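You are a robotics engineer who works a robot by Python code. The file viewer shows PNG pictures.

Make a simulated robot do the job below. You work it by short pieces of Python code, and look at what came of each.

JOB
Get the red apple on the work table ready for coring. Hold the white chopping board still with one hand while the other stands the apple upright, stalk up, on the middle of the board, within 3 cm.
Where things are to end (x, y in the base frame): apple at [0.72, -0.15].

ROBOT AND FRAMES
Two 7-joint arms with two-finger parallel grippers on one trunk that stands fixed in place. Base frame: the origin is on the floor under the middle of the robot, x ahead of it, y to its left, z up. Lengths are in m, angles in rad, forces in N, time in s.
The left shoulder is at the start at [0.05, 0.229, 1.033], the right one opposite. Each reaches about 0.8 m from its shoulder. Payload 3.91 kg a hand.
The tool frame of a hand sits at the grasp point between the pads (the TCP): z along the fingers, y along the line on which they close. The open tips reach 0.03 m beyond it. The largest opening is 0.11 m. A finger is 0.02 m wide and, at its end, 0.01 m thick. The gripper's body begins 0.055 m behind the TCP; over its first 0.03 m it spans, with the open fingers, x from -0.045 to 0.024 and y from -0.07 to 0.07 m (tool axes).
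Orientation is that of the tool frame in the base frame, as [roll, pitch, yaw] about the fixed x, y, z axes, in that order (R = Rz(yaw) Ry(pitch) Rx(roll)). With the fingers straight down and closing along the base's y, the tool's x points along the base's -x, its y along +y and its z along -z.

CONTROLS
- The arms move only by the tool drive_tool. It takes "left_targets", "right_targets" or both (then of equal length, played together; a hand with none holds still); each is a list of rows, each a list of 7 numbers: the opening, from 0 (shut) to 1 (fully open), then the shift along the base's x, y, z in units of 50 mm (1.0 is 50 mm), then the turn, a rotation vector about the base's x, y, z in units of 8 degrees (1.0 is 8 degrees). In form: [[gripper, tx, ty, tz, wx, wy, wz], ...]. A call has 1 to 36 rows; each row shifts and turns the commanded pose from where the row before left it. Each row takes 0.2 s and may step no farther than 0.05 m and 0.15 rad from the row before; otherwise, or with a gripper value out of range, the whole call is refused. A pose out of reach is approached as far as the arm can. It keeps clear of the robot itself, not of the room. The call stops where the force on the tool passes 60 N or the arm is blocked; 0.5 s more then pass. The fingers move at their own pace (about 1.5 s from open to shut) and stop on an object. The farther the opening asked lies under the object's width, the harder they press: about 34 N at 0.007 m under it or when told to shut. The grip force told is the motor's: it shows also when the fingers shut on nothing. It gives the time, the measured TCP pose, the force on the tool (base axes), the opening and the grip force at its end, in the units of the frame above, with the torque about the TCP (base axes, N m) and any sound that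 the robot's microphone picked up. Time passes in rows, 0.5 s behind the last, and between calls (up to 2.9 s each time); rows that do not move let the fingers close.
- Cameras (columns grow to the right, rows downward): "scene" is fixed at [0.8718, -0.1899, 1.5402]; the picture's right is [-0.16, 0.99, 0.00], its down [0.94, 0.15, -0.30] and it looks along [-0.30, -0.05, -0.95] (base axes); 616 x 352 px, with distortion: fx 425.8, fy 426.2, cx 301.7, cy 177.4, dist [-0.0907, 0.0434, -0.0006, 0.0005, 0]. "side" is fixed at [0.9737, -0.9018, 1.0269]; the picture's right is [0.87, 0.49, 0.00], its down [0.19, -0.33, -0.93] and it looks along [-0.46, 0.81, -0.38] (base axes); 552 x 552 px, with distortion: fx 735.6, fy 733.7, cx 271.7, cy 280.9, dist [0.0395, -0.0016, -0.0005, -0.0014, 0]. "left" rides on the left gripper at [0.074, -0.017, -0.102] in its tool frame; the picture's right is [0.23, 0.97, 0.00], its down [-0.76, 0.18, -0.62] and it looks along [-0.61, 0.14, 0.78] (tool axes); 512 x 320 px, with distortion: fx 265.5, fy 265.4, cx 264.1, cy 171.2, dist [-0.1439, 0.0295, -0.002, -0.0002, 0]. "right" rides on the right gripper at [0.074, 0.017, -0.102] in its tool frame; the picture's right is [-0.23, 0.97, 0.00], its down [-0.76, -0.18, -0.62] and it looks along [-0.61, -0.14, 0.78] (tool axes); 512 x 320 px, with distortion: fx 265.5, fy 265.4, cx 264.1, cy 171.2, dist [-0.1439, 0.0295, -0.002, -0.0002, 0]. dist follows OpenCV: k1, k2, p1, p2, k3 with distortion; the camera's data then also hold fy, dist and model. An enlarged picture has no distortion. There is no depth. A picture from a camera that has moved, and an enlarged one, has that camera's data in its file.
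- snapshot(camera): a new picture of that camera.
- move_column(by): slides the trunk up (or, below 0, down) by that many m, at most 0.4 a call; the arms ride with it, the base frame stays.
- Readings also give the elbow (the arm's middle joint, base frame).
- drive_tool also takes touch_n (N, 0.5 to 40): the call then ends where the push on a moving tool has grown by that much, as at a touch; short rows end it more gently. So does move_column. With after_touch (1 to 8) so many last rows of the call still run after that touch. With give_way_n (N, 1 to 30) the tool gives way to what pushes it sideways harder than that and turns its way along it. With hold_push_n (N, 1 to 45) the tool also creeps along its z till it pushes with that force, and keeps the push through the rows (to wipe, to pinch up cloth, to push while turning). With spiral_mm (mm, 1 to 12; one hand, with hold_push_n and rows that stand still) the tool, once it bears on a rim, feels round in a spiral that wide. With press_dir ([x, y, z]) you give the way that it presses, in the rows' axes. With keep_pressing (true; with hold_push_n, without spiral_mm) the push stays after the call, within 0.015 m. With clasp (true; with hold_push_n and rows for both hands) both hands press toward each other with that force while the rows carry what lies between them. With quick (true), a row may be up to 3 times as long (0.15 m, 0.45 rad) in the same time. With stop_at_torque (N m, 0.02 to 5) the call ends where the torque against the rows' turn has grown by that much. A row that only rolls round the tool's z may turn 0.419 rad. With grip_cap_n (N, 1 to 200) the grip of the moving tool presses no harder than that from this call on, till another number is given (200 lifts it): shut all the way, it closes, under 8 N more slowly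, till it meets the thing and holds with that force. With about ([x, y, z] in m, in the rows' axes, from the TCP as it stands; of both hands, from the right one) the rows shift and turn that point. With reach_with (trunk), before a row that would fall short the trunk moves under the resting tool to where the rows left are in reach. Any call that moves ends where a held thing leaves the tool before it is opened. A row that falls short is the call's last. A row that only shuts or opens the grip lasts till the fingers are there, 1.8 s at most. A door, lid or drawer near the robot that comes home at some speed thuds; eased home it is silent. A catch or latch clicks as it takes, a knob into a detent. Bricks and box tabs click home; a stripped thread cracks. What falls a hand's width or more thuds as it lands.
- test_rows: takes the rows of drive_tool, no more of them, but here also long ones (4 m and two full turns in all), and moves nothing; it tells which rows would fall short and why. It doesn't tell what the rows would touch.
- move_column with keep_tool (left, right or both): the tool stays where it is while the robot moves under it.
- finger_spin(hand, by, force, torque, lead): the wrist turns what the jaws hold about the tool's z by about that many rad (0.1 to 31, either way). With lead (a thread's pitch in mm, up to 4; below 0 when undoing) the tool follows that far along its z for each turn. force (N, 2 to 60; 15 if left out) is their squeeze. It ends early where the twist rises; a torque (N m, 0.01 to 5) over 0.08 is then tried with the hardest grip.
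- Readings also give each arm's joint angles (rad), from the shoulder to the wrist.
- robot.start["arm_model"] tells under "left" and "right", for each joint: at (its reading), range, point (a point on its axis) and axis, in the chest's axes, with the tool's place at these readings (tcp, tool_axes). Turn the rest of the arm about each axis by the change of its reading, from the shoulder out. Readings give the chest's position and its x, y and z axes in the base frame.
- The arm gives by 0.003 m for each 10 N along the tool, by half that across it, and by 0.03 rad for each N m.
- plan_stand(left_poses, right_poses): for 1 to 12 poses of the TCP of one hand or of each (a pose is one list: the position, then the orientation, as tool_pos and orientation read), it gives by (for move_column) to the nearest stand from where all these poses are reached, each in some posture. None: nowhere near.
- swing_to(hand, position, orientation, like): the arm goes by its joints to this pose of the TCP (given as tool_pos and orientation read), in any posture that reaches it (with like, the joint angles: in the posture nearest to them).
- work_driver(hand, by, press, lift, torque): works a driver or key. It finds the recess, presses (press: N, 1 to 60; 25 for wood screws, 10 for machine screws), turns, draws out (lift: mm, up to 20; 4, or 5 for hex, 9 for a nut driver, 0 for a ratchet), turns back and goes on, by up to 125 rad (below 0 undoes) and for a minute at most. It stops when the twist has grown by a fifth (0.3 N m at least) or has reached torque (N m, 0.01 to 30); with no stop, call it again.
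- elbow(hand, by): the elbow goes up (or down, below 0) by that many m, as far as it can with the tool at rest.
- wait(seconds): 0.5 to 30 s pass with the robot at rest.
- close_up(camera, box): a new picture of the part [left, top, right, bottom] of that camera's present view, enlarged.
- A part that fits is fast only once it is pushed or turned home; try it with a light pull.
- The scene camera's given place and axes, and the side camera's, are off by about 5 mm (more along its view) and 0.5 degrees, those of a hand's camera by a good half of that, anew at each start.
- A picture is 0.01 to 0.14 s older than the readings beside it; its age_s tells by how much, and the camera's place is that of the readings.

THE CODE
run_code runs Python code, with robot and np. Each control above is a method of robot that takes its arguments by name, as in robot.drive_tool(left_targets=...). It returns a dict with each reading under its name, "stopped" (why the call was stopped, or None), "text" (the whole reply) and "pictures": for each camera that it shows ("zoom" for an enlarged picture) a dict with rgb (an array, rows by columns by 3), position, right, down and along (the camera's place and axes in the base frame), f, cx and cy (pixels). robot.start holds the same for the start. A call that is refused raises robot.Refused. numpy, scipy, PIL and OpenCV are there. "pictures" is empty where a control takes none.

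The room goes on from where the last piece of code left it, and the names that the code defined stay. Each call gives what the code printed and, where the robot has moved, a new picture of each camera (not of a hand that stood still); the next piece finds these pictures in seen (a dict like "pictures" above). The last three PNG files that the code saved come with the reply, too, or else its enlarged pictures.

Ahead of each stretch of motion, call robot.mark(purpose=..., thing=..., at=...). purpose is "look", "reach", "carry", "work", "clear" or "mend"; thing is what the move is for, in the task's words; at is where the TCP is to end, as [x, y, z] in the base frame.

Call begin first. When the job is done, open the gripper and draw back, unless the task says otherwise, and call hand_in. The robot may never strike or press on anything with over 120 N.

Request:
begin()

```text
The code runs in /workdir/runs/start0.
time: 0.0
left_tool_pos: [0.4138, 0.0362, 0.8902]
left_orientation: [3.141, 0.0, 3.141]
left_wrist_force: [-0.4, 0.3, -0.2]
left_ft_torque: [0.01, -0.01, -0.02]
left_finger_gap: 0.11
left_gripper_force: 0.0
left_joint angles: [1.285, 0.288, -1.084, 1.777, 1.363, -2.011, 1.375]
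left_elbow: [0.3447, 0.3009, 0.9562]
right_tool_pos: [0.3675, -0.3095, 0.8454]
right_orientation: [-3.141, 0.0, 3.141]
right_wrist_force: [-0.3, -0.3, 0.5]
right_ft_torque: [0.0, -0.04, 0.0]
right_finger_gap: 0.1099
right_gripper_force: 0.1
right_joint angles: [0.761, 1.127, -0.611, 2.14, 1.401, -1.904, 0.824]
right_elbow: [0.1613, -0.5039, 0.9399]
trunk travel left (down, up): [-0.253, 0.25]
chest position: [-0.0008, 0.0001, 1.0331]
chest axes: [[1.0, 0.0, 0.0], [0.0, 1.0, 0.0], [0.0, 0.0, 1.0]]
at 0 s; pictures: scene, right, left, side
```

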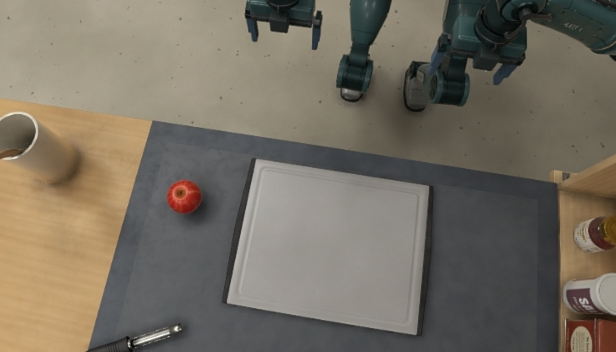

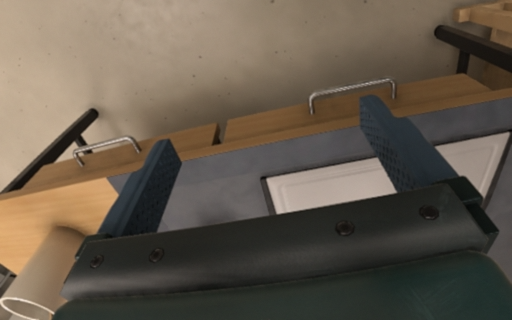

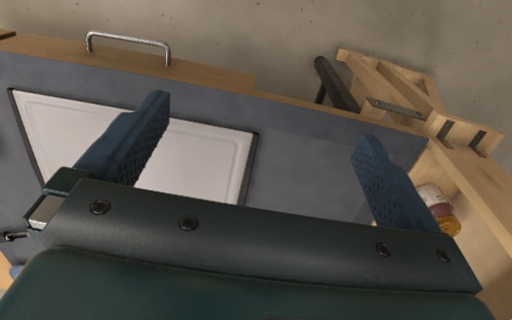

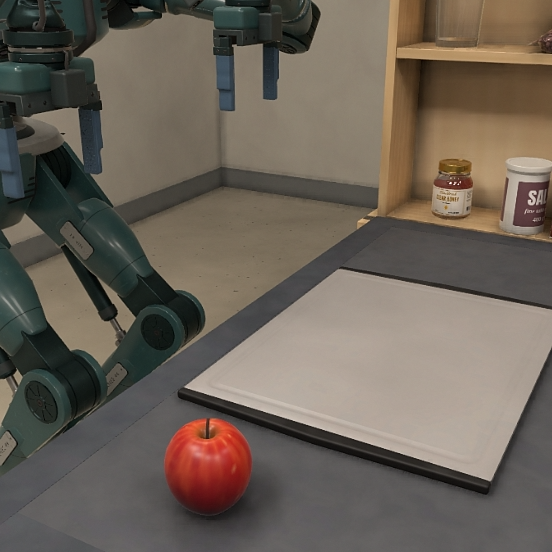

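```python
import cv2
from PIL import Image
print(robot.start.keys())
for k,v in robot.start['pictures'].items():
    print(k,{a:b for a,b in v.items() if a!='rgb'})
print(robot.start['arm_model'])
z1=robot.close_up(camera='scene',box=[150,165,220,230])
z2=robot.close_up(camera='side',box=[145,400,275,530])
for z in (z1,z2):
    print(z['text'])
    print({a:b for a,b in z['pictures']['zoom'].items() if a!='rgb'}, z['pictures']['zoom']['rgb'].shape)
```

```text
dict_keys(['stopped', 'text', 'time', 'left_tool_pos', 'left_orientation', 'left_wrist_force', 'left_ft_torque', 'left_finger_gap', 'left_gripper_force', 'left_joint angles', 'left_elbow', 'right_tool_pos', 'right_orientation', 'right_wrist_force', 'right_ft_torque', 'right_finger_gap', 'right_gripper_force', 'right_joint angles', 'right_elbow', 'trunk travel left (down, up)', 'chest position', 'chest axes', 'pictures', 'arm_model'])
scene {'position': array([ 0.8718, -0.1899,  1.5402]), 'right': array([-0.1557,  0.9878,  0.    ]), 'down': array([ 0.9417,  0.1485, -0.302 ]), 'along': array([-0.2983, -0.047 , -0.9533]), 'f': 425.8, 'cx': 301.7, 'cy': 177.4, 'fy': 426.2, 'dist': array([-0.0907,  0.0434, -0.0006,  0.0005,  0.    ]), 'model': 'radial', 'age_s': 0.105}
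right {'position': array([ 0.2937, -0.2904,  0.9481]), 'right': array([2.272e-01, 9.738e-01, 9.000e-04]), 'down': array([ 0.7613, -0.1782,  0.6235]), 'along': array([ 0.6073, -0.141 , -0.7819]), 'f': 265.5, 'cx': 264.1, 'cy': 171.2, 'fy': 265.4, 'dist': array([-0.1439,  0.0295, -0.002 , -0.0002,  0.    ]), 'model': 'radial', 'age_s': 0.079}
left {'position': array([0.341 , 0.0186, 0.9929]), 'right': array([-2.279e-01,  9.736e-01,  4.000e-04]), 'down': array([0.7612, 0.178 , 0.6236]), 'along': array([ 0.6071,  0.1424, -0.7818]), 'f': 265.5, 'cx': 264.1, 'cy': 171.2, 'fy': 265.4, 'dist': array([-0.1439,  0.0295, -0.002 , -0.0002,  0.    ]), 'model': 'radial', 'age_s': 0.098}
side {'position': array([ 0.9737, -0.9018,  1.0269]), 'right': array([0.8704, 0.4924, 0.    ]), 'down': array([ 0.1864, -0.3294, -0.9256]), 'along': array([-0.4558,  0.8056, -0.3784]), 'f': 735.6, 'cx': 271.7, 'cy': 280.9, 'fy': 733.7, 'dist': array([ 0.0395, -0.0016, -0.0005, -0.0014,  0.    ]), 'model': 'radial', 'age_s': 0.077}
{'left': {'at': [1.28526, 0.28815, -1.08437, 1.77744, 1.36293, -2.0101, 1.37514], 'range': [[-1.15192, 2.96706], [-0.40143, 2.56563], [-2.56563, 2.56563], [0.03491, 2.51327], [-2.86234, 2.86234], [-2.00713, 2.00713], [-3.00197, 3.00197]], 'point': [[0.05, 0.1646, 0.0], [0.05, 0.229, 0.0], [0.1356, 0.2554, -0.0251], [0.3426, 0.3001, -0.0762], [0.3791, 0.217, -0.0391], [0.415, 0.0359, 0.0477], [0.415, 0.0359, -0.0073]], 'axis': [[0.0, -1.0, 0.0], [0.2817, 0.0, 0.9595], [-0.92, -0.2842, 0.2701], [-0.1215, -0.4482, -0.8856], [-0.176, 0.8878, -0.4252], [-0.9809, -0.1944, 0.0], [0.0001, -0.0001, 1.0]], 'slides': [False, False, False, False, False, False, False], 'tcp': [0.415, 0.0359, -0.1423], 'tool_axes': [[-1.0, 0.0, 0.0001], [0.0, 1.0, 0.0001], [-0.0001, 0.0001, -1.0]]}, 'right':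 {'at': [0.76027, 1.12801, -0.61034, 2.1403, 1.40115, -1.90398, 0.82432], 'range': [[-1.15192, 2.96706], [-0.40143, 2.56563], [-2.56563, 2.56563], [0.03491, 2.51327], [-2.86234, 2.86234], [-2.00713, 2.00713], [-3.00197, 3.00197]], 'point': [[0.05, -0.1646, 0.0], [0.05, -0.229, 0.0], [0.0775, -0.313, -0.0289], [0.1605, -0.5042, -0.0924], [0.2373, -0.4501, -0.0643], [0.3682, -0.3086, 0.0024], [0.3682, -0.3086, -0.0526]], 'axis': [[0.0, -1.0, 0.0], [-0.7246, 0.0, -0.6891], [0.2952, -0.9036, -0.3104], [-0.0949, -0.3511, 0.9315], [0.6415, 0.694, 0.3269], [0.7343, -0.6788, 0.0003], [0.0, -0.0003, -1.0]], 'slides': [False, False, False, False, False, False, False], 'tcp': [0.3682, -0.3086, -0.1876], 'tool_axes': [[-1.0, -0.0004, 0.0], [-0.0004, 1.0, -0.0003], [0.0, -0.0003, -1.0]]}}
5.36 times; it has an f, cx and cy of its own
{'position': array([ 0.8718, -0.1899,  1.5402]), 'right': array([-0.1557,  0.9878,  0.    ]), 'down': array([ 0.9417,  0.1485, -0.302 ]), 'along': array([-0.2983, -0.047 , -0.9533]), 'f': 2283.8, 'cx': 940.0, 'cy': 66.9, 'age_s': 0.105} (353, 616, 3)
4.25 times; it has an f, cx and cy of its own
{'position': array([ 0.9737, -0.9018,  1.0269]), 'right': array([0.8704, 0.4924, 0.    ]), 'down': array([ 0.1864, -0.3294, -0.9256]), 'along': array([-0.4558,  0.8056, -0.3784]), 'f': 3129.4, 'cx': 537.2, 'cy': -506.6, 'age_s': 0.077} (552, 552, 3)
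at 0 s; pictures: 002_zoom.png, 003_zoom.png
```

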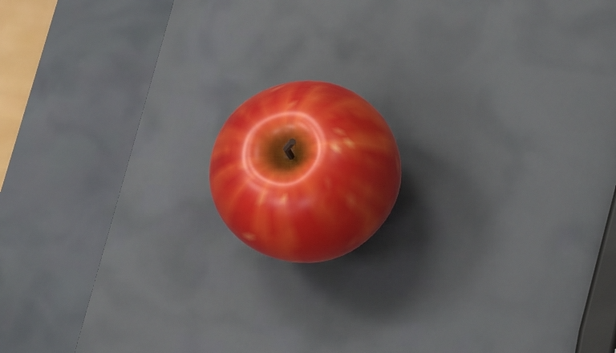

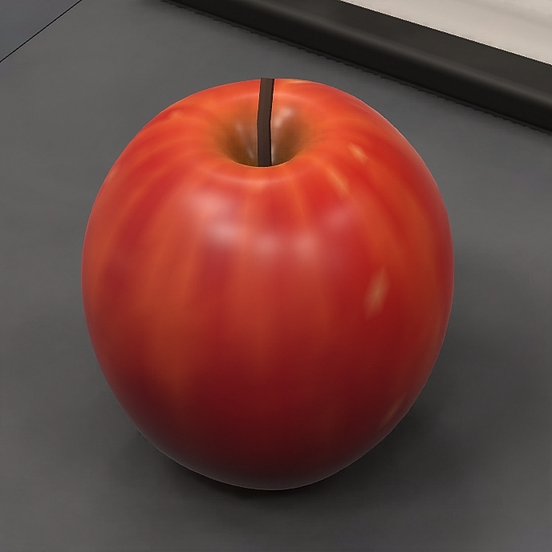

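```python
def ray(c,u,v):
    fy=c.get('fy',c['f'])
    K=np.array([[c['f'],0,c['cx']],[0,fy,c['cy']],[0,0,1]])
    d=c.get('dist',None)
    if d is None: d=np.zeros(5)
    p=cv2.undistortPointsIter(np.array([[[u,v]]],float),K,np.array(d,float),None,None,(3,100,1e-9))[0,0]
    r=p[0]*c['right']+p[1]*c['down']+c['along']
    return np.array(c['position']),r/np.linalg.norm(r)
def tri(*rs):
    A=np.zeros((3,3));b=np.zeros(3)
    for o,d in rs:
        M=np.eye(3)-np.outer(d,d);A+=M;b+=M@o
    p=np.linalg.solve(A,b)
    return p,[np.linalg.norm(np.cross(p-o,d)) for o,d in rs]
def onz(r,z):
    o,d=r;return o+d*(z-o[2])/d[2]
def proj(c,p):
    q=np.array(p)-c['position'];q=np.array([q@c['right'],q@c['down'],q@c['along']])
    K=np.array([[c['f'],0,c['cx']],[0,c.get('fy',c['f']),c['cy']],[0,0,1]])
    return cv2.projectPoints(q[None],np.zeros(3),np.zeros(3),K,np.array(c.get('dist',np.zeros(5)),float))[0].ravel()
np.set_printoptions(precision=4,suppress=True)
S=robot.start['pictures']
Z1=z1['pictures']['zoom'];Z2=z2['pictures']['zoom']
pc,e=tri(ray(Z1,305.5,172),ray(Z2,268,284));print('centre',pc,e)
print('stalk tip',tri(ray(Z1,291,142),ray(Z2,267,79)))
print('stalk low',tri(ray(Z1,292,158),ray(Z2,264,166)))
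print('ring',tri(ray(Z1,283,148),ray(Z2,266,128)))
for c,w in ((Z1,191),(Z1,182),(Z2,371),(Z2,412)):
    print(w/c['f']*((pc-c['position'])@c['along']))
for n,a,b in (('near right',(251,159),(178,391)),('far right',(223,302),(490,485)),('near left',(433,186),(343,266))):
    print(n,tri(ray(S['scene'],*a),ray(S['side'],*b)))
zs=[robot.close_up(camera='scene',box=[200,140,460,345]),robot.close_up(camera='side',box=[160,350,260,450]),robot.close_up(camera='side',box=[440,430,540,530])]
```

```text
centre [ 0.6754 -0.4807  0.6478] [np.float64(0.0010708691718995325), np.float64(0.0010708691718993657)]
stalk tip (array([ 0.6737, -0.4751,  0.6913]), [np.float64(0.0015578800200167443), np.float64(0.0015578800200169076)])
stalk low (array([ 0.6756, -0.4791,  0.6741]), [np.float64(0.002031715313478989), np.float64(0.002031715313479017)])
ring (array([ 0.6755, -0.4798,  0.6837]), [np.float64(0.0008124826626684878), np.float64(0.0008124826626686172)])
0.07719336141259979
0.07355597789054011
0.07334604491648822
0.0814516725218144
near right (array([ 0.5557, -0.3586,  0.6218]), [np.float64(0.0032004375702351425), np.float64(0.0032004375702349374)])
far right (array([ 0.8801, -0.355 ,  0.6233]), [np.float64(0.00012339740693005364), np.float64(0.00012339740693022918)])
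near left (array([0.5565, 0.0606, 0.6242]), [np.float64(0.0025967934191101906), np.float64(0.002596793419110199)])
at 0 s; pictures: 004_zoom.png, 005_zoom.png, 006_zoom.png
```

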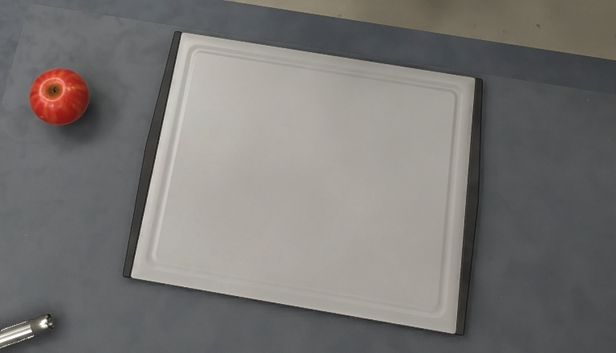

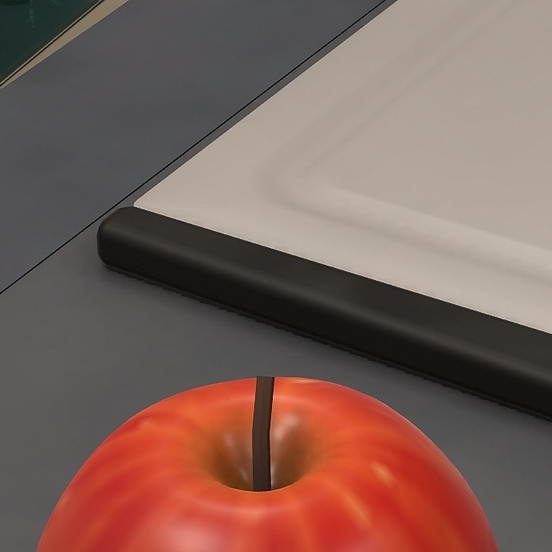

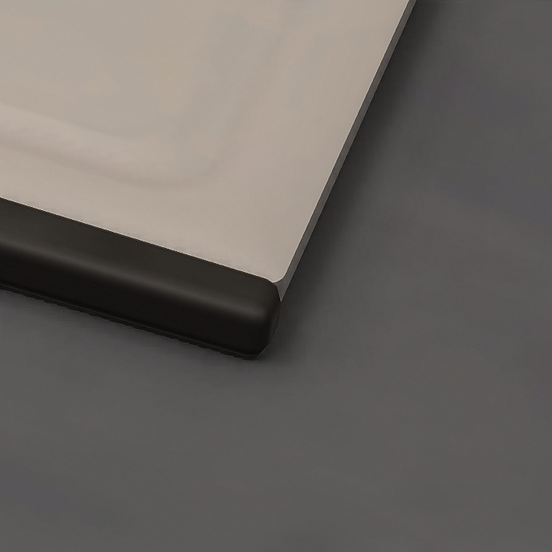

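```python
from scipy.spatial.transform import Rotation as Rot, Slerp
R0=Rot.from_matrix(np.diag([-1,1,-1.]))
def ori(tilt,yaw):
    return Rot.from_euler('z',yaw,degrees=True)*Rot.from_euler('y',-tilt,degrees=True)*R0
def pose(p,R): return [float(x) for x in list(p)+list(R.as_euler('xyz'))]
print(ori(35,0).as_matrix())
for t in (0,20,25,30,35,40,45):
    rp=[pose([0.675,-0.481,0.65],ori(t,-20)),pose([0.675,-0.481,0.72],ori(t,-20)),pose([0.72,-0.15,0.72],ori(t,10)),pose([0.72,-0.15,0.66],ori(t,10))]
    lp=[pose([0.61,0.0,0.65],ori(20,-20))]
    try:
        r=robot.plan_stand(left_poses=lp,right_poses=rp);print(t,r['text'])
    except robot.Refused as e: print(t,e)
```

```text
[[-0.8192  0.      0.5736]
 [ 0.      1.      0.    ]
 [-0.5736  0.     -0.8192]]
0 by: None
20 by: None
25 by: None
30 by: None
35 by: -0.2
40 by: -0.2
45 by: -0.2
at 0 s; pictures: scene, side
```

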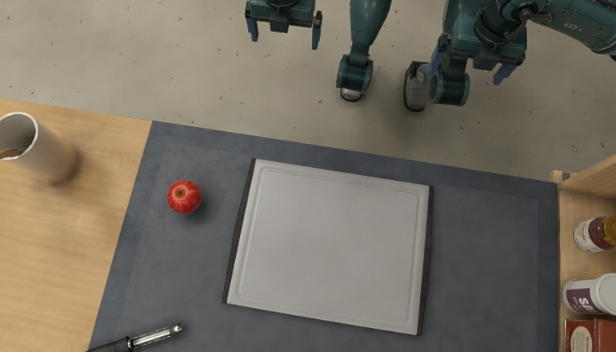

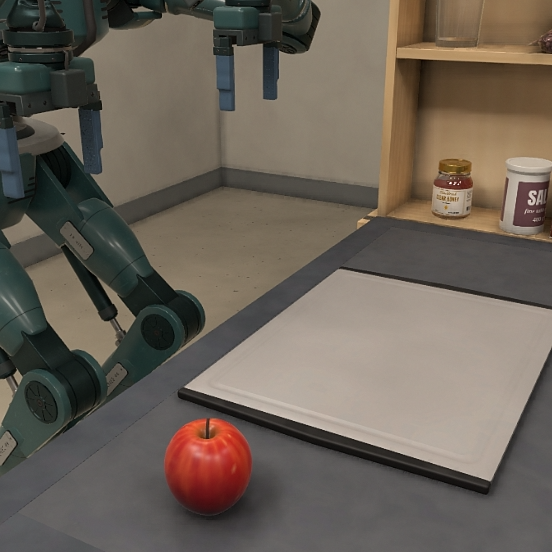

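```python
AM=robot.start['arm_model']
def fk(h,q):
    m=AM[h];R=np.eye(3);t=np.zeros(3);pts=[]
    for i in range(7):
        a=np.array(m['axis'][i]);a/=np.linalg.norm(a);p=np.array(m['point'][i])
        pts.append(R@p+t)
        Ri=Rot.from_rotvec(a*(q[i]-m['at'][i])).as_matrix()
        t=t+R@(p-Ri@p);R=R@Ri
    return R@np.array(m['tcp'])+t,R@np.array(m['tool_axes']).T,np.array(pts)
for e in (0.035,0.2,0.4,0.6,0.8,1.0,1.2):
    q=list(AM['right']['at']);q[3]=e
    _,_,P=fk('right',q);print(e,np.linalg.norm(P[5]-P[1]))
for t in (35,40,45,50,55):
    out=[]
    for dz in (0,-0.05,-0.1,-0.15,-0.2):
        w=np.array([0.675,-0.481,0.65])-0.19*ori(t,-22).as_matrix()[:,2]
        out.append(np.linalg.norm(w-[0.05,-0.229,1.033+dz]))
    print(t,np.array(out))
for t in (10,20,25,30,35):
    out=[]
    for dz in (0,-0.05,-0.1,-0.15,-0.2):
        w=np.array([0.62,0.0,0.625])-0.22*ori(t,-22).as_matrix()[:,2]
        out.append(np.linalg.norm(w-[0.05,0.229,1.033+dz]))
    print('L',t,np.array(out))
for t in (35,40,45,50):
    rp=[pose([0.675,-0.481,0.65],ori(t,-20)),pose([0.675,-0.481,0.72],ori(t,-20)),pose([0.72,-0.15,0.72],ori(t,7)),pose([0.72,-0.15,0.66],ori(t,7))]
    print(t,robot.plan_stand(right_poses=rp)['text'])
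for t in (15,20,25,30,35):
    print('L',t,robot.plan_stand(left_poses=[pose([0.605,0.005,0.65],ori(t,-20))])['text'])
```

```text
0.035 0.6105534007260536
0.2 0.6108971641427337
0.4 0.6057459938152842
0.6 0.5945440855413288
0.8 0.5774034622941152
1.0 0.5544955513890129
1.2 0.5260494932921642
35 [0.6089 0.5921 0.5791 0.5702 0.5656]
40 [0.6007 0.5827 0.5686 0.5586 0.553 ]
45 [0.5941 0.5749 0.5596 0.5485 0.5417]
50 [0.5892 0.5689 0.5523 0.5399 0.5318]
55 [0.5862 0.5646 0.5467 0.5329 0.5235]
L 10 [0.607  0.5932 0.5833 0.5776 0.5761]
L 20 [0.5754 0.5599 0.5485 0.5415 0.539 ]
L 25 [0.5615 0.5449 0.5325 0.5246 0.5214]
L 30 [0.5492 0.5314 0.5178 0.5088 0.5046]
L 35 [0.5386 0.5195 0.5045 0.4943 0.4889]
35 by: -0.2
40 by: -0.2
45 by: -0.2
50 by: -0.2
L 15 by: -0.2
L 20 by: -0.2
L 25 by: -0.2
L 30 by: -0.2
L 35 by: -0.2
at 0 s; pictures: scene, side
```

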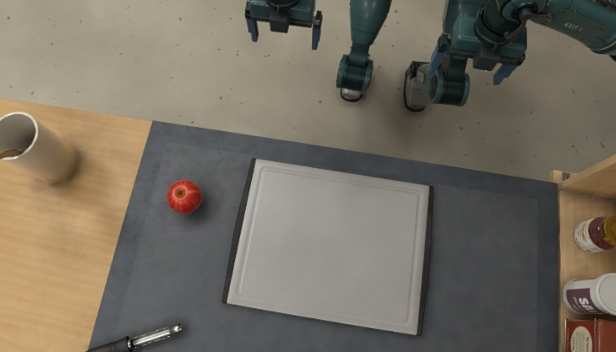

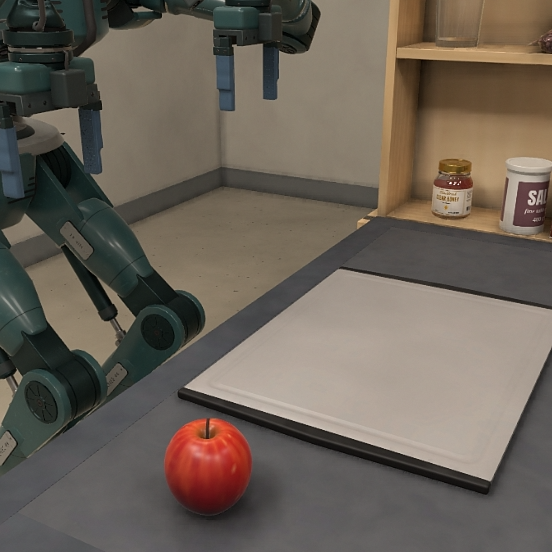

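```python
def cur(r,h): return np.array(r[h+'_tool_pos']),Rot.from_euler('xyz',r[h+'_orientation'])
def mk(ps,Rs,gs):
    rows=[]
    for i in range(1,len(ps)):
        d=(ps[i]-ps[i-1])/0.05; w=(Rs[i]*Rs[i-1].inv()).as_rotvec()/np.radians(8)
        rows.append([float(gs[i-1])]+[float(x) for x in d]+[float(x) for x in w])
    return rows
def ease(n):
    s=np.linspace(0,1,n+1);return s*s*(3-2*s)
def line(p0,Ra,p1,Rb,n,g):
    s=ease(n);w=(Rb*Ra.inv()).as_rotvec()
    return mk([p0+(np.array(p1)-p0)*x for x in s],[Rot.from_rotvec(w*x)*Ra for x in s],[g]*n)
RL=ori(25,-20);RG=ori(40,-22)
pL=np.array([0.613,0.004,0.653]);pG=np.array([0.6754,-0.4803,0.651])
robot.mark(purpose='reach',thing='white chopping board',at=pL.tolist())
r=robot.move_column(by=-0.15);print(r['text'])
preG=pG-0.085*RG.as_matrix()[:,2]
Lrows=line(*cur(r,'left'),pL+[0,0,0.022],RL,12,0)
Rrows=line(*cur(r,'right'),preG,RG,12,1)
print(robot.test_rows(left_targets=Lrows+line(pL+[0,0,0.022],RL,pL-[0,0,.01],RL,4,0),right_targets=Rrows+line(preG,RG,pG,RG,4,1))['text'])
```

```text
time: 2.4
left_tool_pos: [0.414, 0.0355, 0.7411]
left_orientation: [3.141, 0.0, 3.141]
left_wrist_force: [0.1, -0.6, 0.0]
left_ft_torque: [-0.02, -0.02, -0.01]
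left_finger_gap: 0.11
left_gripper_force: 0.1
left_joint angles: [1.285, 0.288, -1.084, 1.777, 1.363, -2.011, 1.375]
left_elbow: [0.3425, 0.3013, 0.8076]
right_tool_pos: [0.3685, -0.3085, 0.6956]
right_orientation: [-3.141, 0.0, 3.141]
right_wrist_force: [0.1, -0.5, -0.3]
right_ft_torque: [-0.01, 0.02, 0.03]
right_finger_gap: 0.1099
right_gripper_force: 0.1
right_joint angles: [0.759, 1.127, -0.609, 2.14, 1.401, -1.904, 0.824]
right_elbow: [0.1586, -0.5051, 0.7894]
trunk travel left (down, up): [-0.103, 0.4]
chest position: [-0.0001, -0.0006, 0.8837]
chest axes: [[1.0, 0.0, -0.0002], [0.0, 1.0, 0.0001], [0.0002, -0.0001, 1.0]]
every row is in reach
at 2 s; pictures: scene, right, left, side
```

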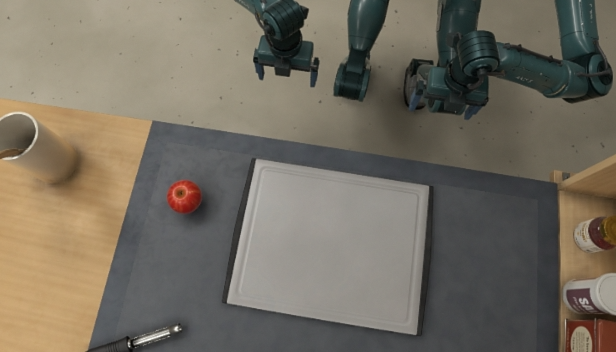

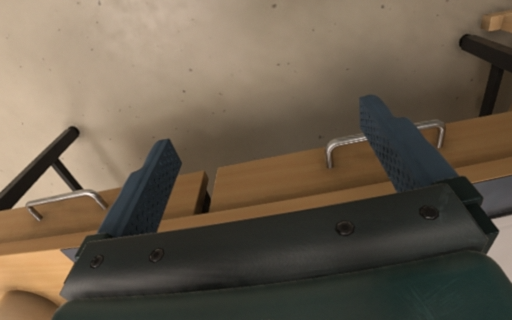

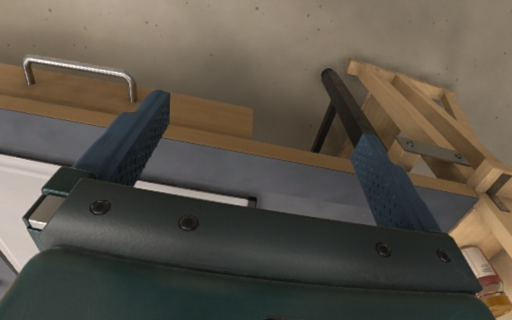

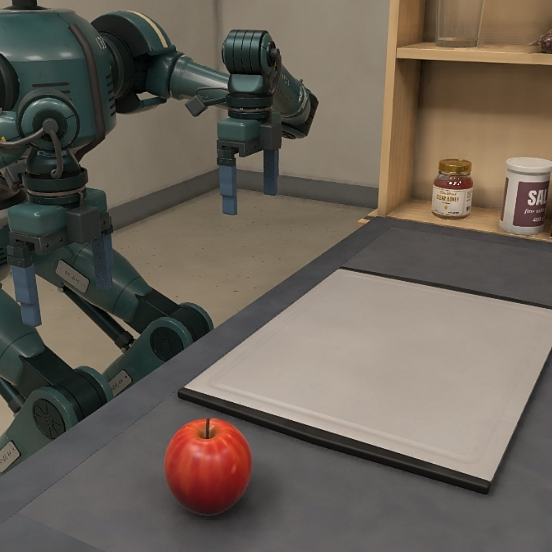

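```python
robot.mark(purpose='reach',thing='white chopping board (left hand) and red apple (right hand)',at=pL.tolist())
r=robot.drive_tool(left_targets=Lrows,right_targets=Rrows);print(r['text'])
```

```text
time: 5.2
left_tool_pos: [0.6136, 0.005, 0.6732]
left_orientation: [-3.141, 0.437, 2.792]
left_wrist_force: [0.2, 0.4, -0.4]
left_ft_torque: [0.01, 0.01, -0.01]
left_finger_gap: 0.0
left_gripper_force: 26.6
left_joint angles: [1.377, 0.188, -1.365, 1.187, 1.073, -1.3, 0.646]
left_elbow: [0.3533, 0.2671, 0.8253]
right_tool_pos: [0.6243, -0.46, 0.7157]
right_orientation: [3.14, 0.699, 2.761]
right_wrist_force: [-0.7, -0.3, 0.4]
right_ft_torque: [0.0, 0.0, -0.01]
right_finger_gap: 0.1099
right_gripper_force: 0.0
right_joint angles: [0.983, 0.908, -0.688, 1.372, 0.733, -1.288, 0.616]
right_elbow: [0.2219, -0.4646, 0.7841]
left joints allow a turn about the tool's z of: [3.665, -2.967]
right joints allow a turn about the tool's z of: [3.84, -3.84]
trunk travel left (down, up): [-0.103, 0.4]
chest position: [0.0002, 0.0001, 0.8807]
chest axes: [[1.0, 0.0, 0.0], [0.0, 1.0, 0.0], [0.0, 0.0, 1.0]]
at 5 s; pictures: scene, right, left, side
```

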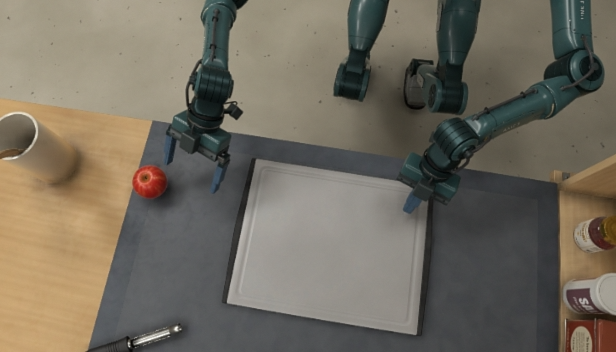

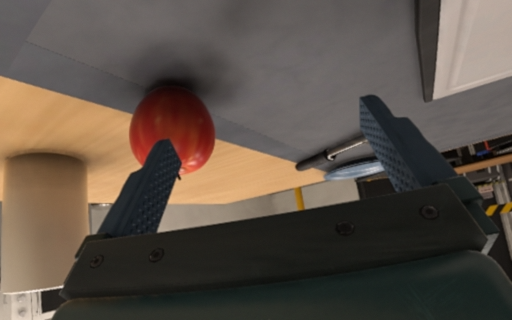

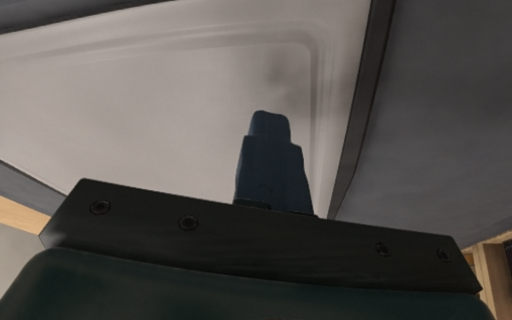

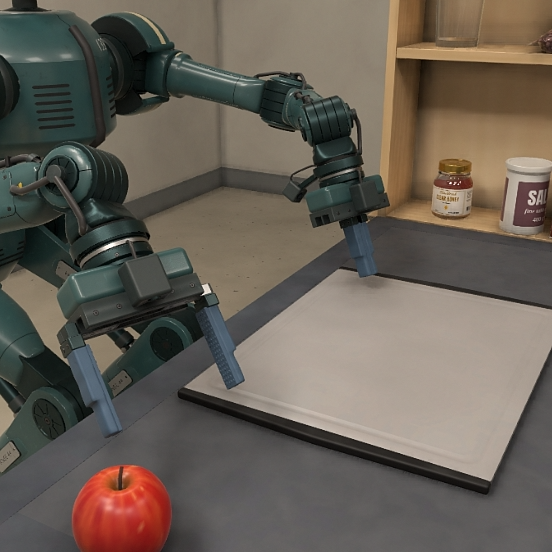

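```python
z1=robot.close_up(camera='scene',box=[115,150,185,215])
z2=robot.close_up(camera='side',box=[57,422,187,552])
z3=robot.close_up(camera='right',box=[100,70,245,195])
Z1,Z2,Z3=[z['pictures']['zoom'] for z in (z1,z2,z3)]
def redmask(c):
    a=c['rgb'].astype(float)
    m=((a[...,0]>1.7*a[...,1])&(a[...,0]>1.9*a[...,2])&(a[...,0]>30)).astype(np.uint8)
    m=cv2.morphologyEx(m,cv2.MORPH_OPEN,np.ones((3,3)))
    cs,_=cv2.findContours(m,cv2.RETR_EXTERNAL,cv2.CHAIN_APPROX_NONE)
    return cv2.convexHull(max(cs,key=cv2.contourArea))
for c in (Z1,Z2,Z3): print(cv2.boundingRect(redmask(c)))
```

```text
(211, 84, 192, 178)
(65, 183, 420, 369)
(155, 59, 218, 210)
at 5 s; pictures: 030_zoom.png, 031_zoom.png, 032_zoom.png
```

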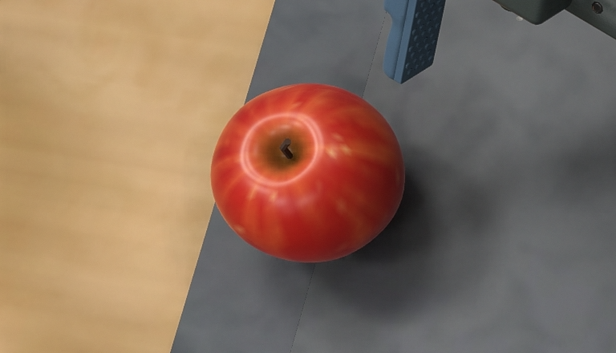

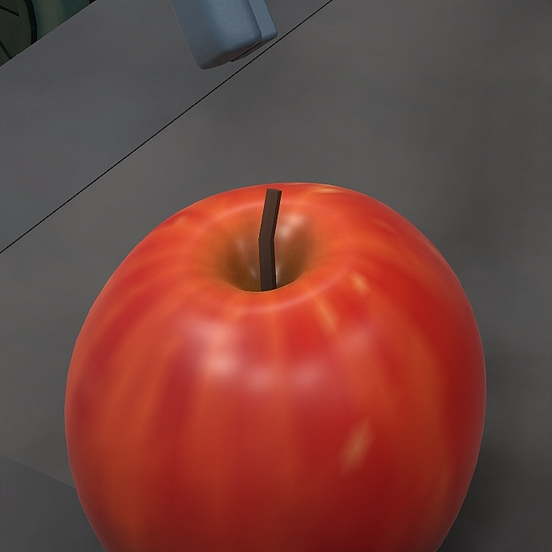

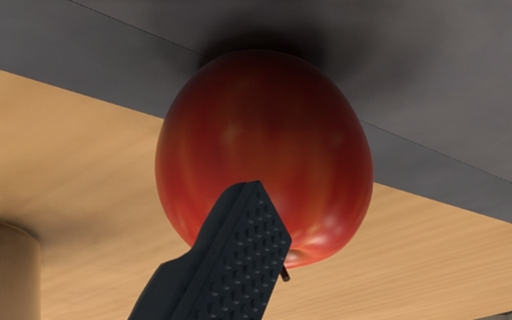

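```python
print(tri(ray(Z1,307.5,173),ray(Z2,275,415)))
print(tri(ray(Z1,307.5,173),ray(Z3,264,160)))
print(tri(ray(Z1,307.5,173),ray(Z2,275,415),ray(Z3,264,160)))
print('on z',onz(ray(Z1,307.5,173),0.648),onz(ray(Z3,264,160),0.648))
print('stalk',tri(ray(Z1,288,141),ray(Z2,274,190),ray(Z3,287,280)))
p,R=cur(r,'right');M=R.as_matrix()
for dx in (-0.007,0.007):
    tip=p+M@[dx,-0.055,0.03];print(tip,proj(Z1,tip),proj(Z2,tip),proj(Z3,tip))
robot.mark(purpose='reach',thing='white chopping board',at=pL.tolist())
r=robot.drive_tool(left_targets=[[0,0,0,-0.1,0,0,0]]*2+[[0,0,0,-0.04,0,0,0]]*11,touch_n=3);print(r['text'])
```

```text
(array([ 0.6545, -0.5661,  0.6471]), [np.float64(0.0009012651196079859), np.float64(0.0009012651196079838)])
(array([ 0.6576, -0.5618,  0.656 ]), [np.float64(0.00013229781305635659), np.float64(0.00013229781305637534)])
(array([ 0.6577, -0.5659,  0.652 ]), [np.float64(0.0025166173867453225), np.float64(0.0038443436295546992), np.float64(0.0036332020796112827)])
on z [ 0.6556 -0.5652  0.648 ] [ 0.6699 -0.576   0.648 ]
stalk (array([ 0.6567, -0.5587,  0.6963]), [np.float64(0.0028141504423807853), np.float64(0.00502028460300456), np.float64(0.004565597094338451)])
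[ 0.6268 -0.5202  0.6972] [394.9784  84.396 ] [304.4148   9.9951] [283.7429 230.5531]
[ 0.6169 -0.5162  0.6882] [417.9895  69.9703] [280.7293  25.6379] [259.6628 185.5881]
time: 7.0
left_tool_pos: [0.6136, 0.0044, 0.6607]
left_orientation: [-3.141, 0.437, 2.793]
left_wrist_force: [-0.8, 0.1, 0.6]
left_ft_torque: [-0.01, 0.01, 0.02]
left_finger_gap: 0.0
left_gripper_force: 27.0
left_joint angles: [1.354, 0.187, -1.37, 1.182, 1.056, -1.279, 0.648]
left_elbow: [0.3529, 0.2665, 0.8197]
right_tool_pos: [0.624, -0.46, 0.7155]
right_orientation: [3.14, 0.699, 2.761]
right_wrist_force: [-0.8, 0.1, 0.0]
right_ft_torque: [0.03, 0.01, -0.01]
right_finger_gap: 0.1099
right_gripper_force: 0.1
right_joint angles: [0.981, 0.909, -0.688, 1.372, 0.733, -1.288, 0.618]
right_elbow: [0.2241, -0.4645, 0.782]
left joints allow a turn about the tool's z of: [3.665, -2.967]
trunk travel left (down, up): [-0.101, 0.402]
chest position: [0.0002, 0.0001, 0.8806]
chest axes: [[1.0, 0.0, 0.0], [0.0, 1.0, 0.0], [0.0, 0.0, 1.0]]
stopped in row 7 (left hand): the force on the tool changed by as much as was asked; the commanded pose now lies on the row's line, as far along as the tool got
at 7 s; pictures: scene, left, side
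```

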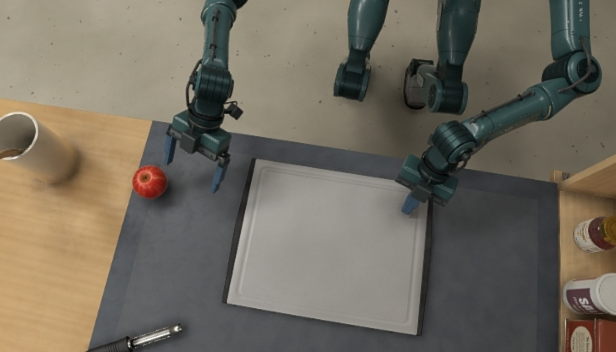

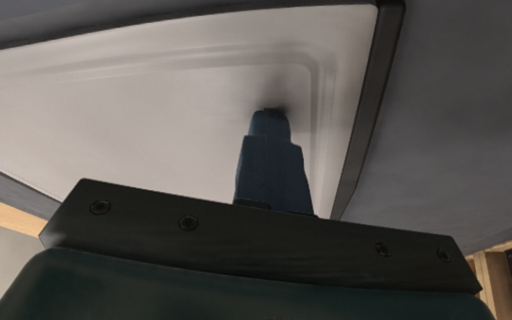

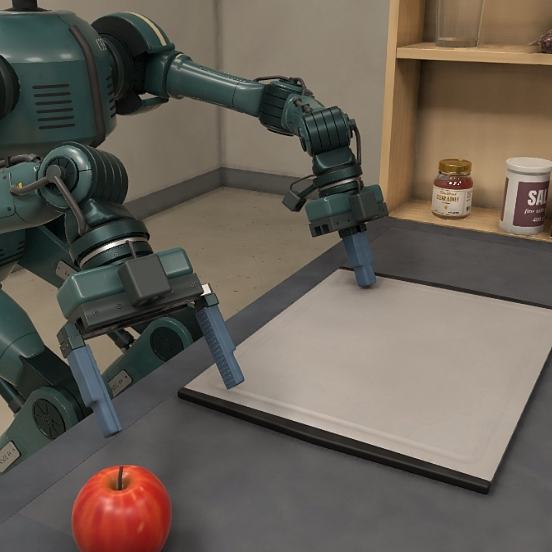

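```python
robot.mark(purpose='work',thing='white chopping board',at=[float(x) for x in r['left_tool_pos']])
r=robot.drive_tool(left_targets=[[0,0,0,0,0,0,0]]*4,hold_push_n=10,press_dir=[0,0,-1],keep_pressing=True);print(r['text'])
pa,e=tri(ray(Z1,296,177.5),ray(Z2,311,385),ray(Z3,260,156));print(pa,e)
def bez(P,n):
    P=[np.array(x,float) for x in P]
    u=np.linspace(0,1,400)[:,None]
    C=(1-u)**3*P[0]+3*(1-u)**2*u*P[1]+3*(1-u)*u**2*P[2]+u**3*P[3]
    L=np.r_[0,np.cumsum(np.linalg.norm(np.diff(C,axis=0),axis=1))];L/=L[-1]
    s=ease(n)
    return np.stack([np.interp(s,L,C[:,k]) for k in range(3)],1),s
p,R=cur(r,'right')
pG=pa+[0,0,0.002]
for t in (40,43,46):
    RG=ori(t,-29);zt=RG.as_matrix()[:,2]
    ps,s=bez([p,pG-0.10*zt,pG-0.085*zt,pG],13)
    w=(RG*R.inv()).as_rotvec();Rs=[Rot.from_rotvec(w*min(1,x/0.6))*R for x in s]
    rows=mk(ps,Rs,[1]*13)
    cl=[]
    for a,b in zip(ps,Rs):
        pts=np.array([a+b.apply([dx,sy*0.055,dz]) for dx in(-.01,0,.01) for sy in(-1,1) for dz in np.linspace(-.05,.03,9)])
        cl.append((np.linalg.norm(pts-pa,axis=1).min()-0.039,np.linalg.norm(pts-(pa+[0,0.004,0.045]),axis=1).min()))
    print(t,robot.test_rows(right_targets=rows)['text']);print(np.array(cl).T)
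```

```text
time: 8.1
left_tool_pos: [0.6135, 0.0044, 0.6607]
left_orientation: [-3.141, 0.443, 2.792]
left_wrist_force: [-1.0, 2.2, 9.3]
left_mean force: [-1.73, 1.97, 8.17]
left_still pressing with: 10
left_ft_torque: [0.04, 0.0, 0.0]
left_finger_gap: 0.0
left_gripper_force: 26.7
left_joint angles: [1.351, 0.188, -1.37, 1.185, 1.049, -1.276, 0.649]
left_elbow: [0.3515, 0.2667, 0.8181]
right_tool_pos: [0.6246, -0.4596, 0.7159]
right_orientation: [3.14, 0.699, 2.761]
right_wrist_force: [0.4, -0.1, 0.3]
right_mean force: [0.2, -0.14, -0.08]
right_ft_torque: [0.01, 0.02, 0.0]
right_finger_gap: 0.1099
right_gripper_force: 0.0
right_joint angles: [0.981, 0.909, -0.688, 1.372, 0.733, -1.286, 0.618]
right_elbow: [0.2241, -0.4645, 0.782]
left joints allow a turn about the tool's z of: [3.665, -2.967]
trunk travel left (down, up): [-0.101, 0.402]
chest position: [-0.0008, -0.0009, 0.8812]
chest axes: [[1.0, 0.0, 0.001], [0.0, 1.0, -0.0001], [-0.001, 0.0001, 1.0]]
[ 0.6597 -0.5651  0.6542] [np.float64(0.0015143238030532946), np.float64(0.0016548246225320622), np.float64(0.0014471146967396588)]
40 every row is in reach
[[0.0313 0.0305 0.0288 0.0276 0.0281 0.0303 0.0307 0.0259 0.0197 0.0162
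  0.016  0.016  0.0162 0.016 ]
 [0.0506 0.0493 0.046  0.0429 0.0428 0.047  0.053  0.057  0.0553 0.0543
  0.0541 0.0541 0.054  0.0541]]
43 every row is in reach
[[0.0313 0.0305 0.0289 0.0277 0.0282 0.0305 0.0306 0.0257 0.0195 0.0161
  0.016  0.016  0.0162 0.016 ]
 [0.0506 0.0493 0.0463 0.0436 0.044  0.0484 0.0542 0.0577 0.0558 0.0549
  0.0546 0.0546 0.0545 0.0546]]
46 every row is in reach
[[0.0313 0.0305 0.0289 0.0278 0.0283 0.0305 0.0306 0.0256 0.0194 0.0161
  0.016  0.016  0.0162 0.016 ]
 [0.0506 0.0494 0.0466 0.0444 0.0451 0.0498 0.0553 0.0584 0.0563 0.0555
  0.0552 0.0551 0.0551 0.0551]]
at 8 s; pictures: scene, side
```

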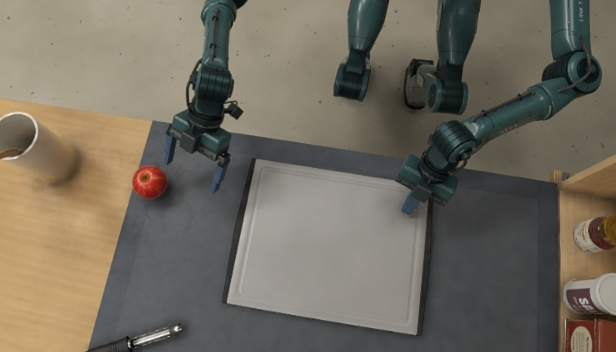

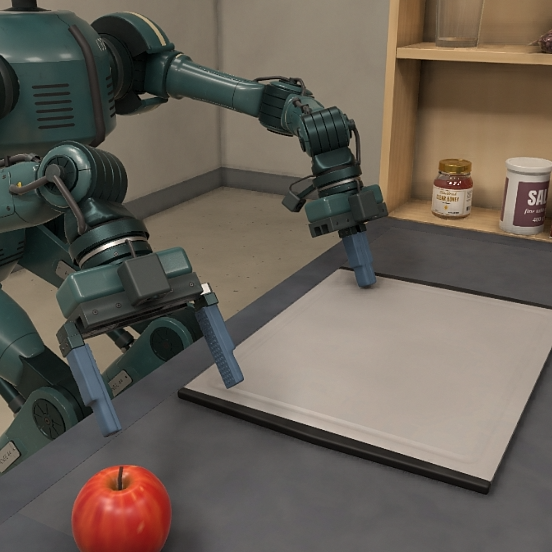

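```python
RG=ori(43,-29);zt=RG.as_matrix()[:,2]
pG=np.array([0.659,-0.5648,0.656])
ps,s=bez([p,pG-0.10*zt,pG-0.085*zt,pG],11)
w=(RG*R.inv()).as_rotvec();Rs=[Rot.from_rotvec(w*min(1,x/0.6))*R for x in s]
rows=mk(ps,Rs,[1]*11)
robot.mark(purpose='reach',thing='red apple',at=pG.tolist())
r=robot.drive_tool(right_targets=rows);print(r['text'])
z1=robot.close_up(camera='scene',box=[105,140,195,215])
z2=robot.close_up(camera='side',box=[15,352,215,552])
```

```text
time: 11.2
left_tool_pos: [0.6135, 0.0044, 0.6607]
left_orientation: [-3.141, 0.441, 2.792]
left_wrist_force: [-1.8, 1.5, 9.8]
left_still pressing with: 10
left_ft_torque: [0.05, 0.03, 0.0]
left_finger_gap: 0.0
left_gripper_force: 26.6
left_joint angles: [1.351, 0.188, -1.37, 1.185, 1.049, -1.276, 0.649]
left_elbow: [0.3515, 0.2667, 0.8181]
right_tool_pos: [0.659, -0.564, 0.6562]
right_orientation: [-3.141, 0.744, 2.635]
right_wrist_force: [-0.4, -0.2, -0.7]
right_ft_torque: [0.01, -0.01, -0.03]
right_finger_gap: 0.1099
right_gripper_force: 0.0
right_joint angles: [1.031, 0.792, -0.672, 0.845, 0.672, -0.972, 0.44]
right_elbow: [0.2521, -0.4397, 0.779]
right joints allow a turn about the tool's z of: [3.491, -3.665]
trunk travel left (down, up): [-0.101, 0.402]
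chest position: [-0.0008, -0.0008, 0.8812]
chest axes: [[1.0, 0.0, 0.0011], [0.0, 1.0, -0.0001], [-0.0011, 0.0001, 1.0]]
at 11 s; pictures: scene, right, side, 041_zoom.png, 042_zoom.png
```

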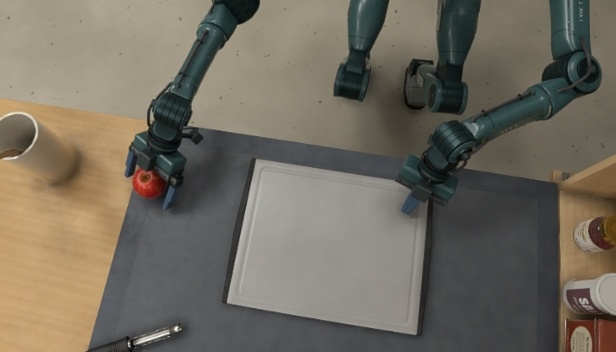

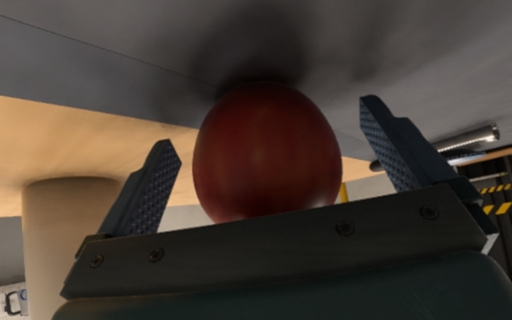

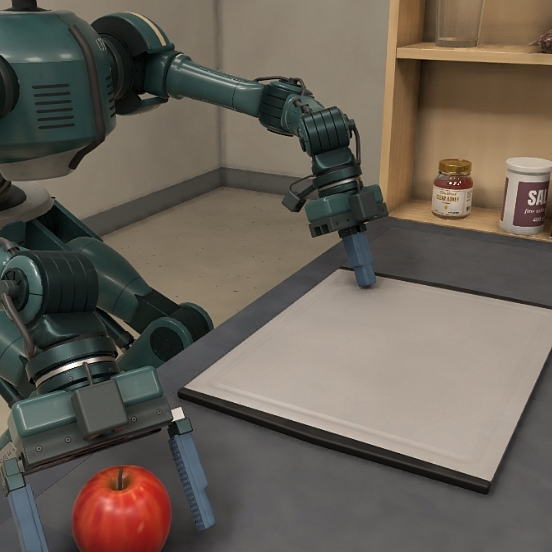

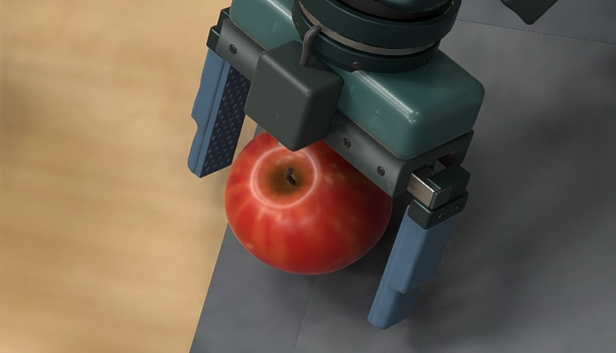

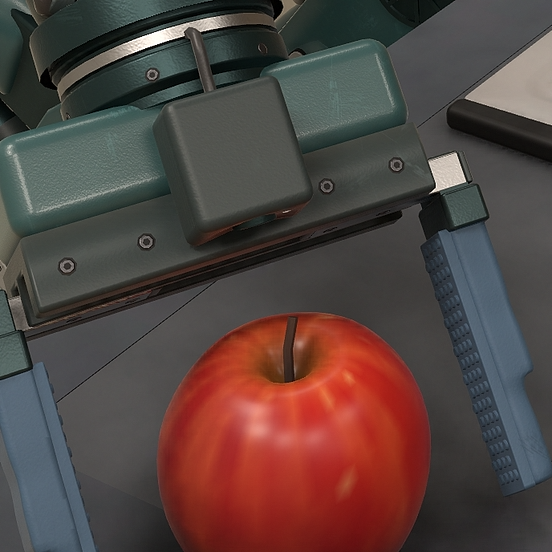

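```python
r=robot.drive_tool(right_targets=[[0,0,0,0,0,0,0]],grip_cap_n=18);print(r['text'])
z1=robot.close_up(camera='scene',box=[105,140,195,215])
z2=robot.close_up(camera='side',box=[15,352,215,552])
p,R=cur(r,'right')
pP=np.array([0.72,-0.15,p[2]+0.013+0.015])
n=16
ps,s=bez([p,p+[0,0,0.11],pP+[-0.005,-0.03,0.085],pP],n)
Rs=[Rot.from_euler('z',32*x,degrees=True)*R for x in s]
rows=mk(ps,Rs,[0]*n)
print(ps,np.linalg.norm(np.diff(ps,axis=0),axis=1).max())
print(robot.test_rows(right_targets=rows+[[0,0,0,-0.4,0,0,0]])['text'])
```

```text
time: 13.5
left_tool_pos: [0.6135, 0.0044, 0.6607]
left_orientation: [-3.141, 0.441, 2.792]
left_wrist_force: [-1.5, 2.6, 9.3]
left_mean force: [-1.66, 1.67, 9.43]
left_still pressing with: 10
left_ft_torque: [0.01, 0.02, -0.01]
left_finger_gap: 0.0
left_gripper_force: 26.5
left_joint angles: [1.351, 0.188, -1.37, 1.185, 1.049, -1.276, 0.649]
left_elbow: [0.3515, 0.2667, 0.8181]
right_tool_pos: [0.6588, -0.5644, 0.6553]
right_orientation: [3.14, 0.751, 2.634]
right_wrist_force: [0.1, 0.2, 0.3]
right_mean force: [0.18, 0.02, 0.27]
right_ft_torque: [0.06, -0.08, -0.03]
right_finger_gap: 0.0705
right_gripper_force: 16.6
right_joint angles: [1.025, 0.794, -0.668, 0.85, 0.668, -0.967, 0.445]
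right_elbow: [0.2512, -0.4387, 0.7773]
right joints allow a turn about the tool's z of: [3.491, -3.665]
trunk travel left (down, up): [-0.101, 0.402]
chest position: [-0.0008, -0.0008, 0.8812]
chest axes: [[1.0, 0.0, 0.0011], [0.0, 1.0, -0.0001], [-0.0011, 0.0001, 1.0]]
[[ 0.6588 -0.5644  0.6553]
 [ 0.6588 -0.5641  0.6606]
 [ 0.6594 -0.56    0.6749]
 [ 0.6615 -0.5461  0.6932]
 [ 0.6651 -0.5215  0.71  ]
 [ 0.6699 -0.4889  0.7234]
 [ 0.6754 -0.4508  0.7331]
 [ 0.6815 -0.4092  0.7394]
 [ 0.6879 -0.3658  0.7425]
 [ 0.6943 -0.3224  0.7425]
 [ 0.7005 -0.2805  0.7394]
 [ 0.7062 -0.2416  0.7334]
 [ 0.7113 -0.2075  0.7246]
 [ 0.7154 -0.18    0.713 ]
 [ 0.7182 -0.1612  0.6998]
 [ 0.7197 -0.1521  0.6881]
 [ 0.72   -0.15    0.6833]] 0.04389532079276421
every row is in reach
at 14 s; pictures: scene, right, side, 045_zoom.png, 046_zoom.png
```

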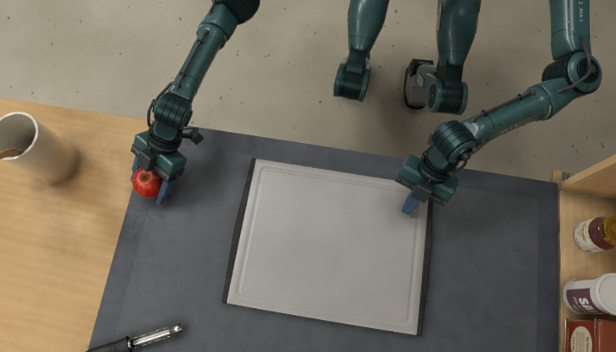

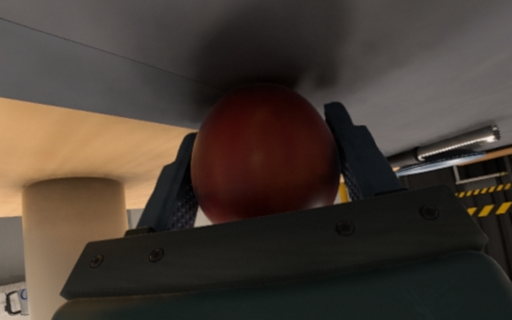

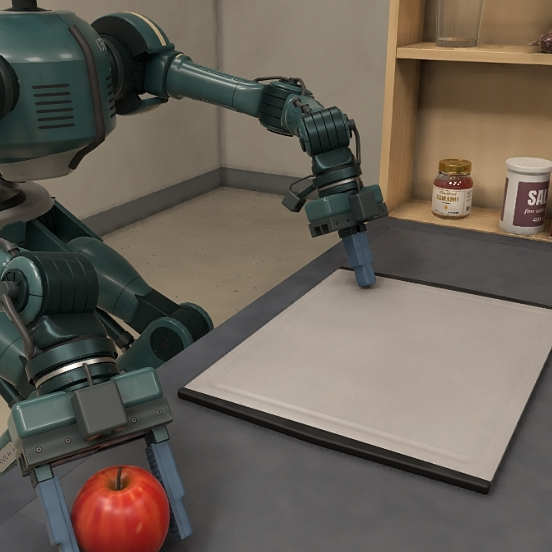

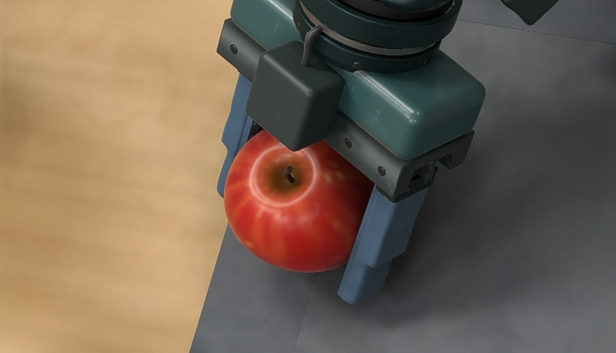

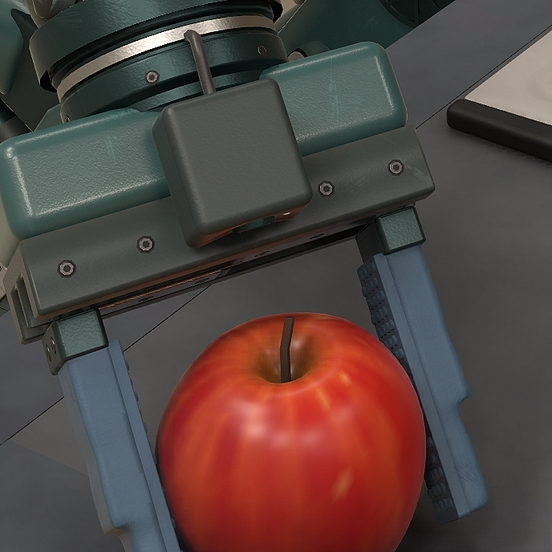

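```python
robot.mark(purpose='carry',thing='red apple',at=[0.72,-0.15,0.668])
r=robot.drive_tool(right_targets=rows);print(r['text'])
u=proj(S['side'],[0.72,-0.15,0.67])
z2=robot.close_up(camera='side',box=[int(u[0]-80),int(u[1]-80),int(u[0]+80),int(u[1]+80)])
```

```text
time: 17.1
left_tool_pos: [0.6135, 0.0044, 0.6607]
left_orientation: [-3.141, 0.441, 2.792]
left_wrist_force: [-2.5, 1.8, 9.4]
left_still pressing with: 10
left_ft_torque: [0.04, -0.02, -0.02]
left_finger_gap: 0.0
left_gripper_force: 25.8
left_joint angles: [1.349, 0.188, -1.37, 1.185, 1.047, -1.274, 0.649]
left_elbow: [0.3515, 0.2667, 0.8181]
right_tool_pos: [0.7197, -0.1488, 0.683]
right_orientation: [3.141, 0.75, -3.09]
right_wrist_force: [0.1, 0.4, -1.4]
right_ft_torque: [0.01, 0.01, 0.02]
right_finger_gap: 0.0703
right_gripper_force: 16.1
right_joint angles: [1.14, 0.272, -0.881, 1.045, 0.548, -1.136, 0.539]
right_elbow: [0.3293, -0.2973, 0.7686]
right joints allow a turn about the tool's z of: [3.142, -3.84]
trunk travel left (down, up): [-0.101, 0.402]
chest position: [-0.0001, 0.0002, 0.8822]
chest axes: [[1.0, 0.0, 0.0009], [0.0, 1.0, -0.0001], [-0.0009, 0.0001, 1.0]]
at 17 s; pictures: scene, right, side, 050_zoom.png
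```

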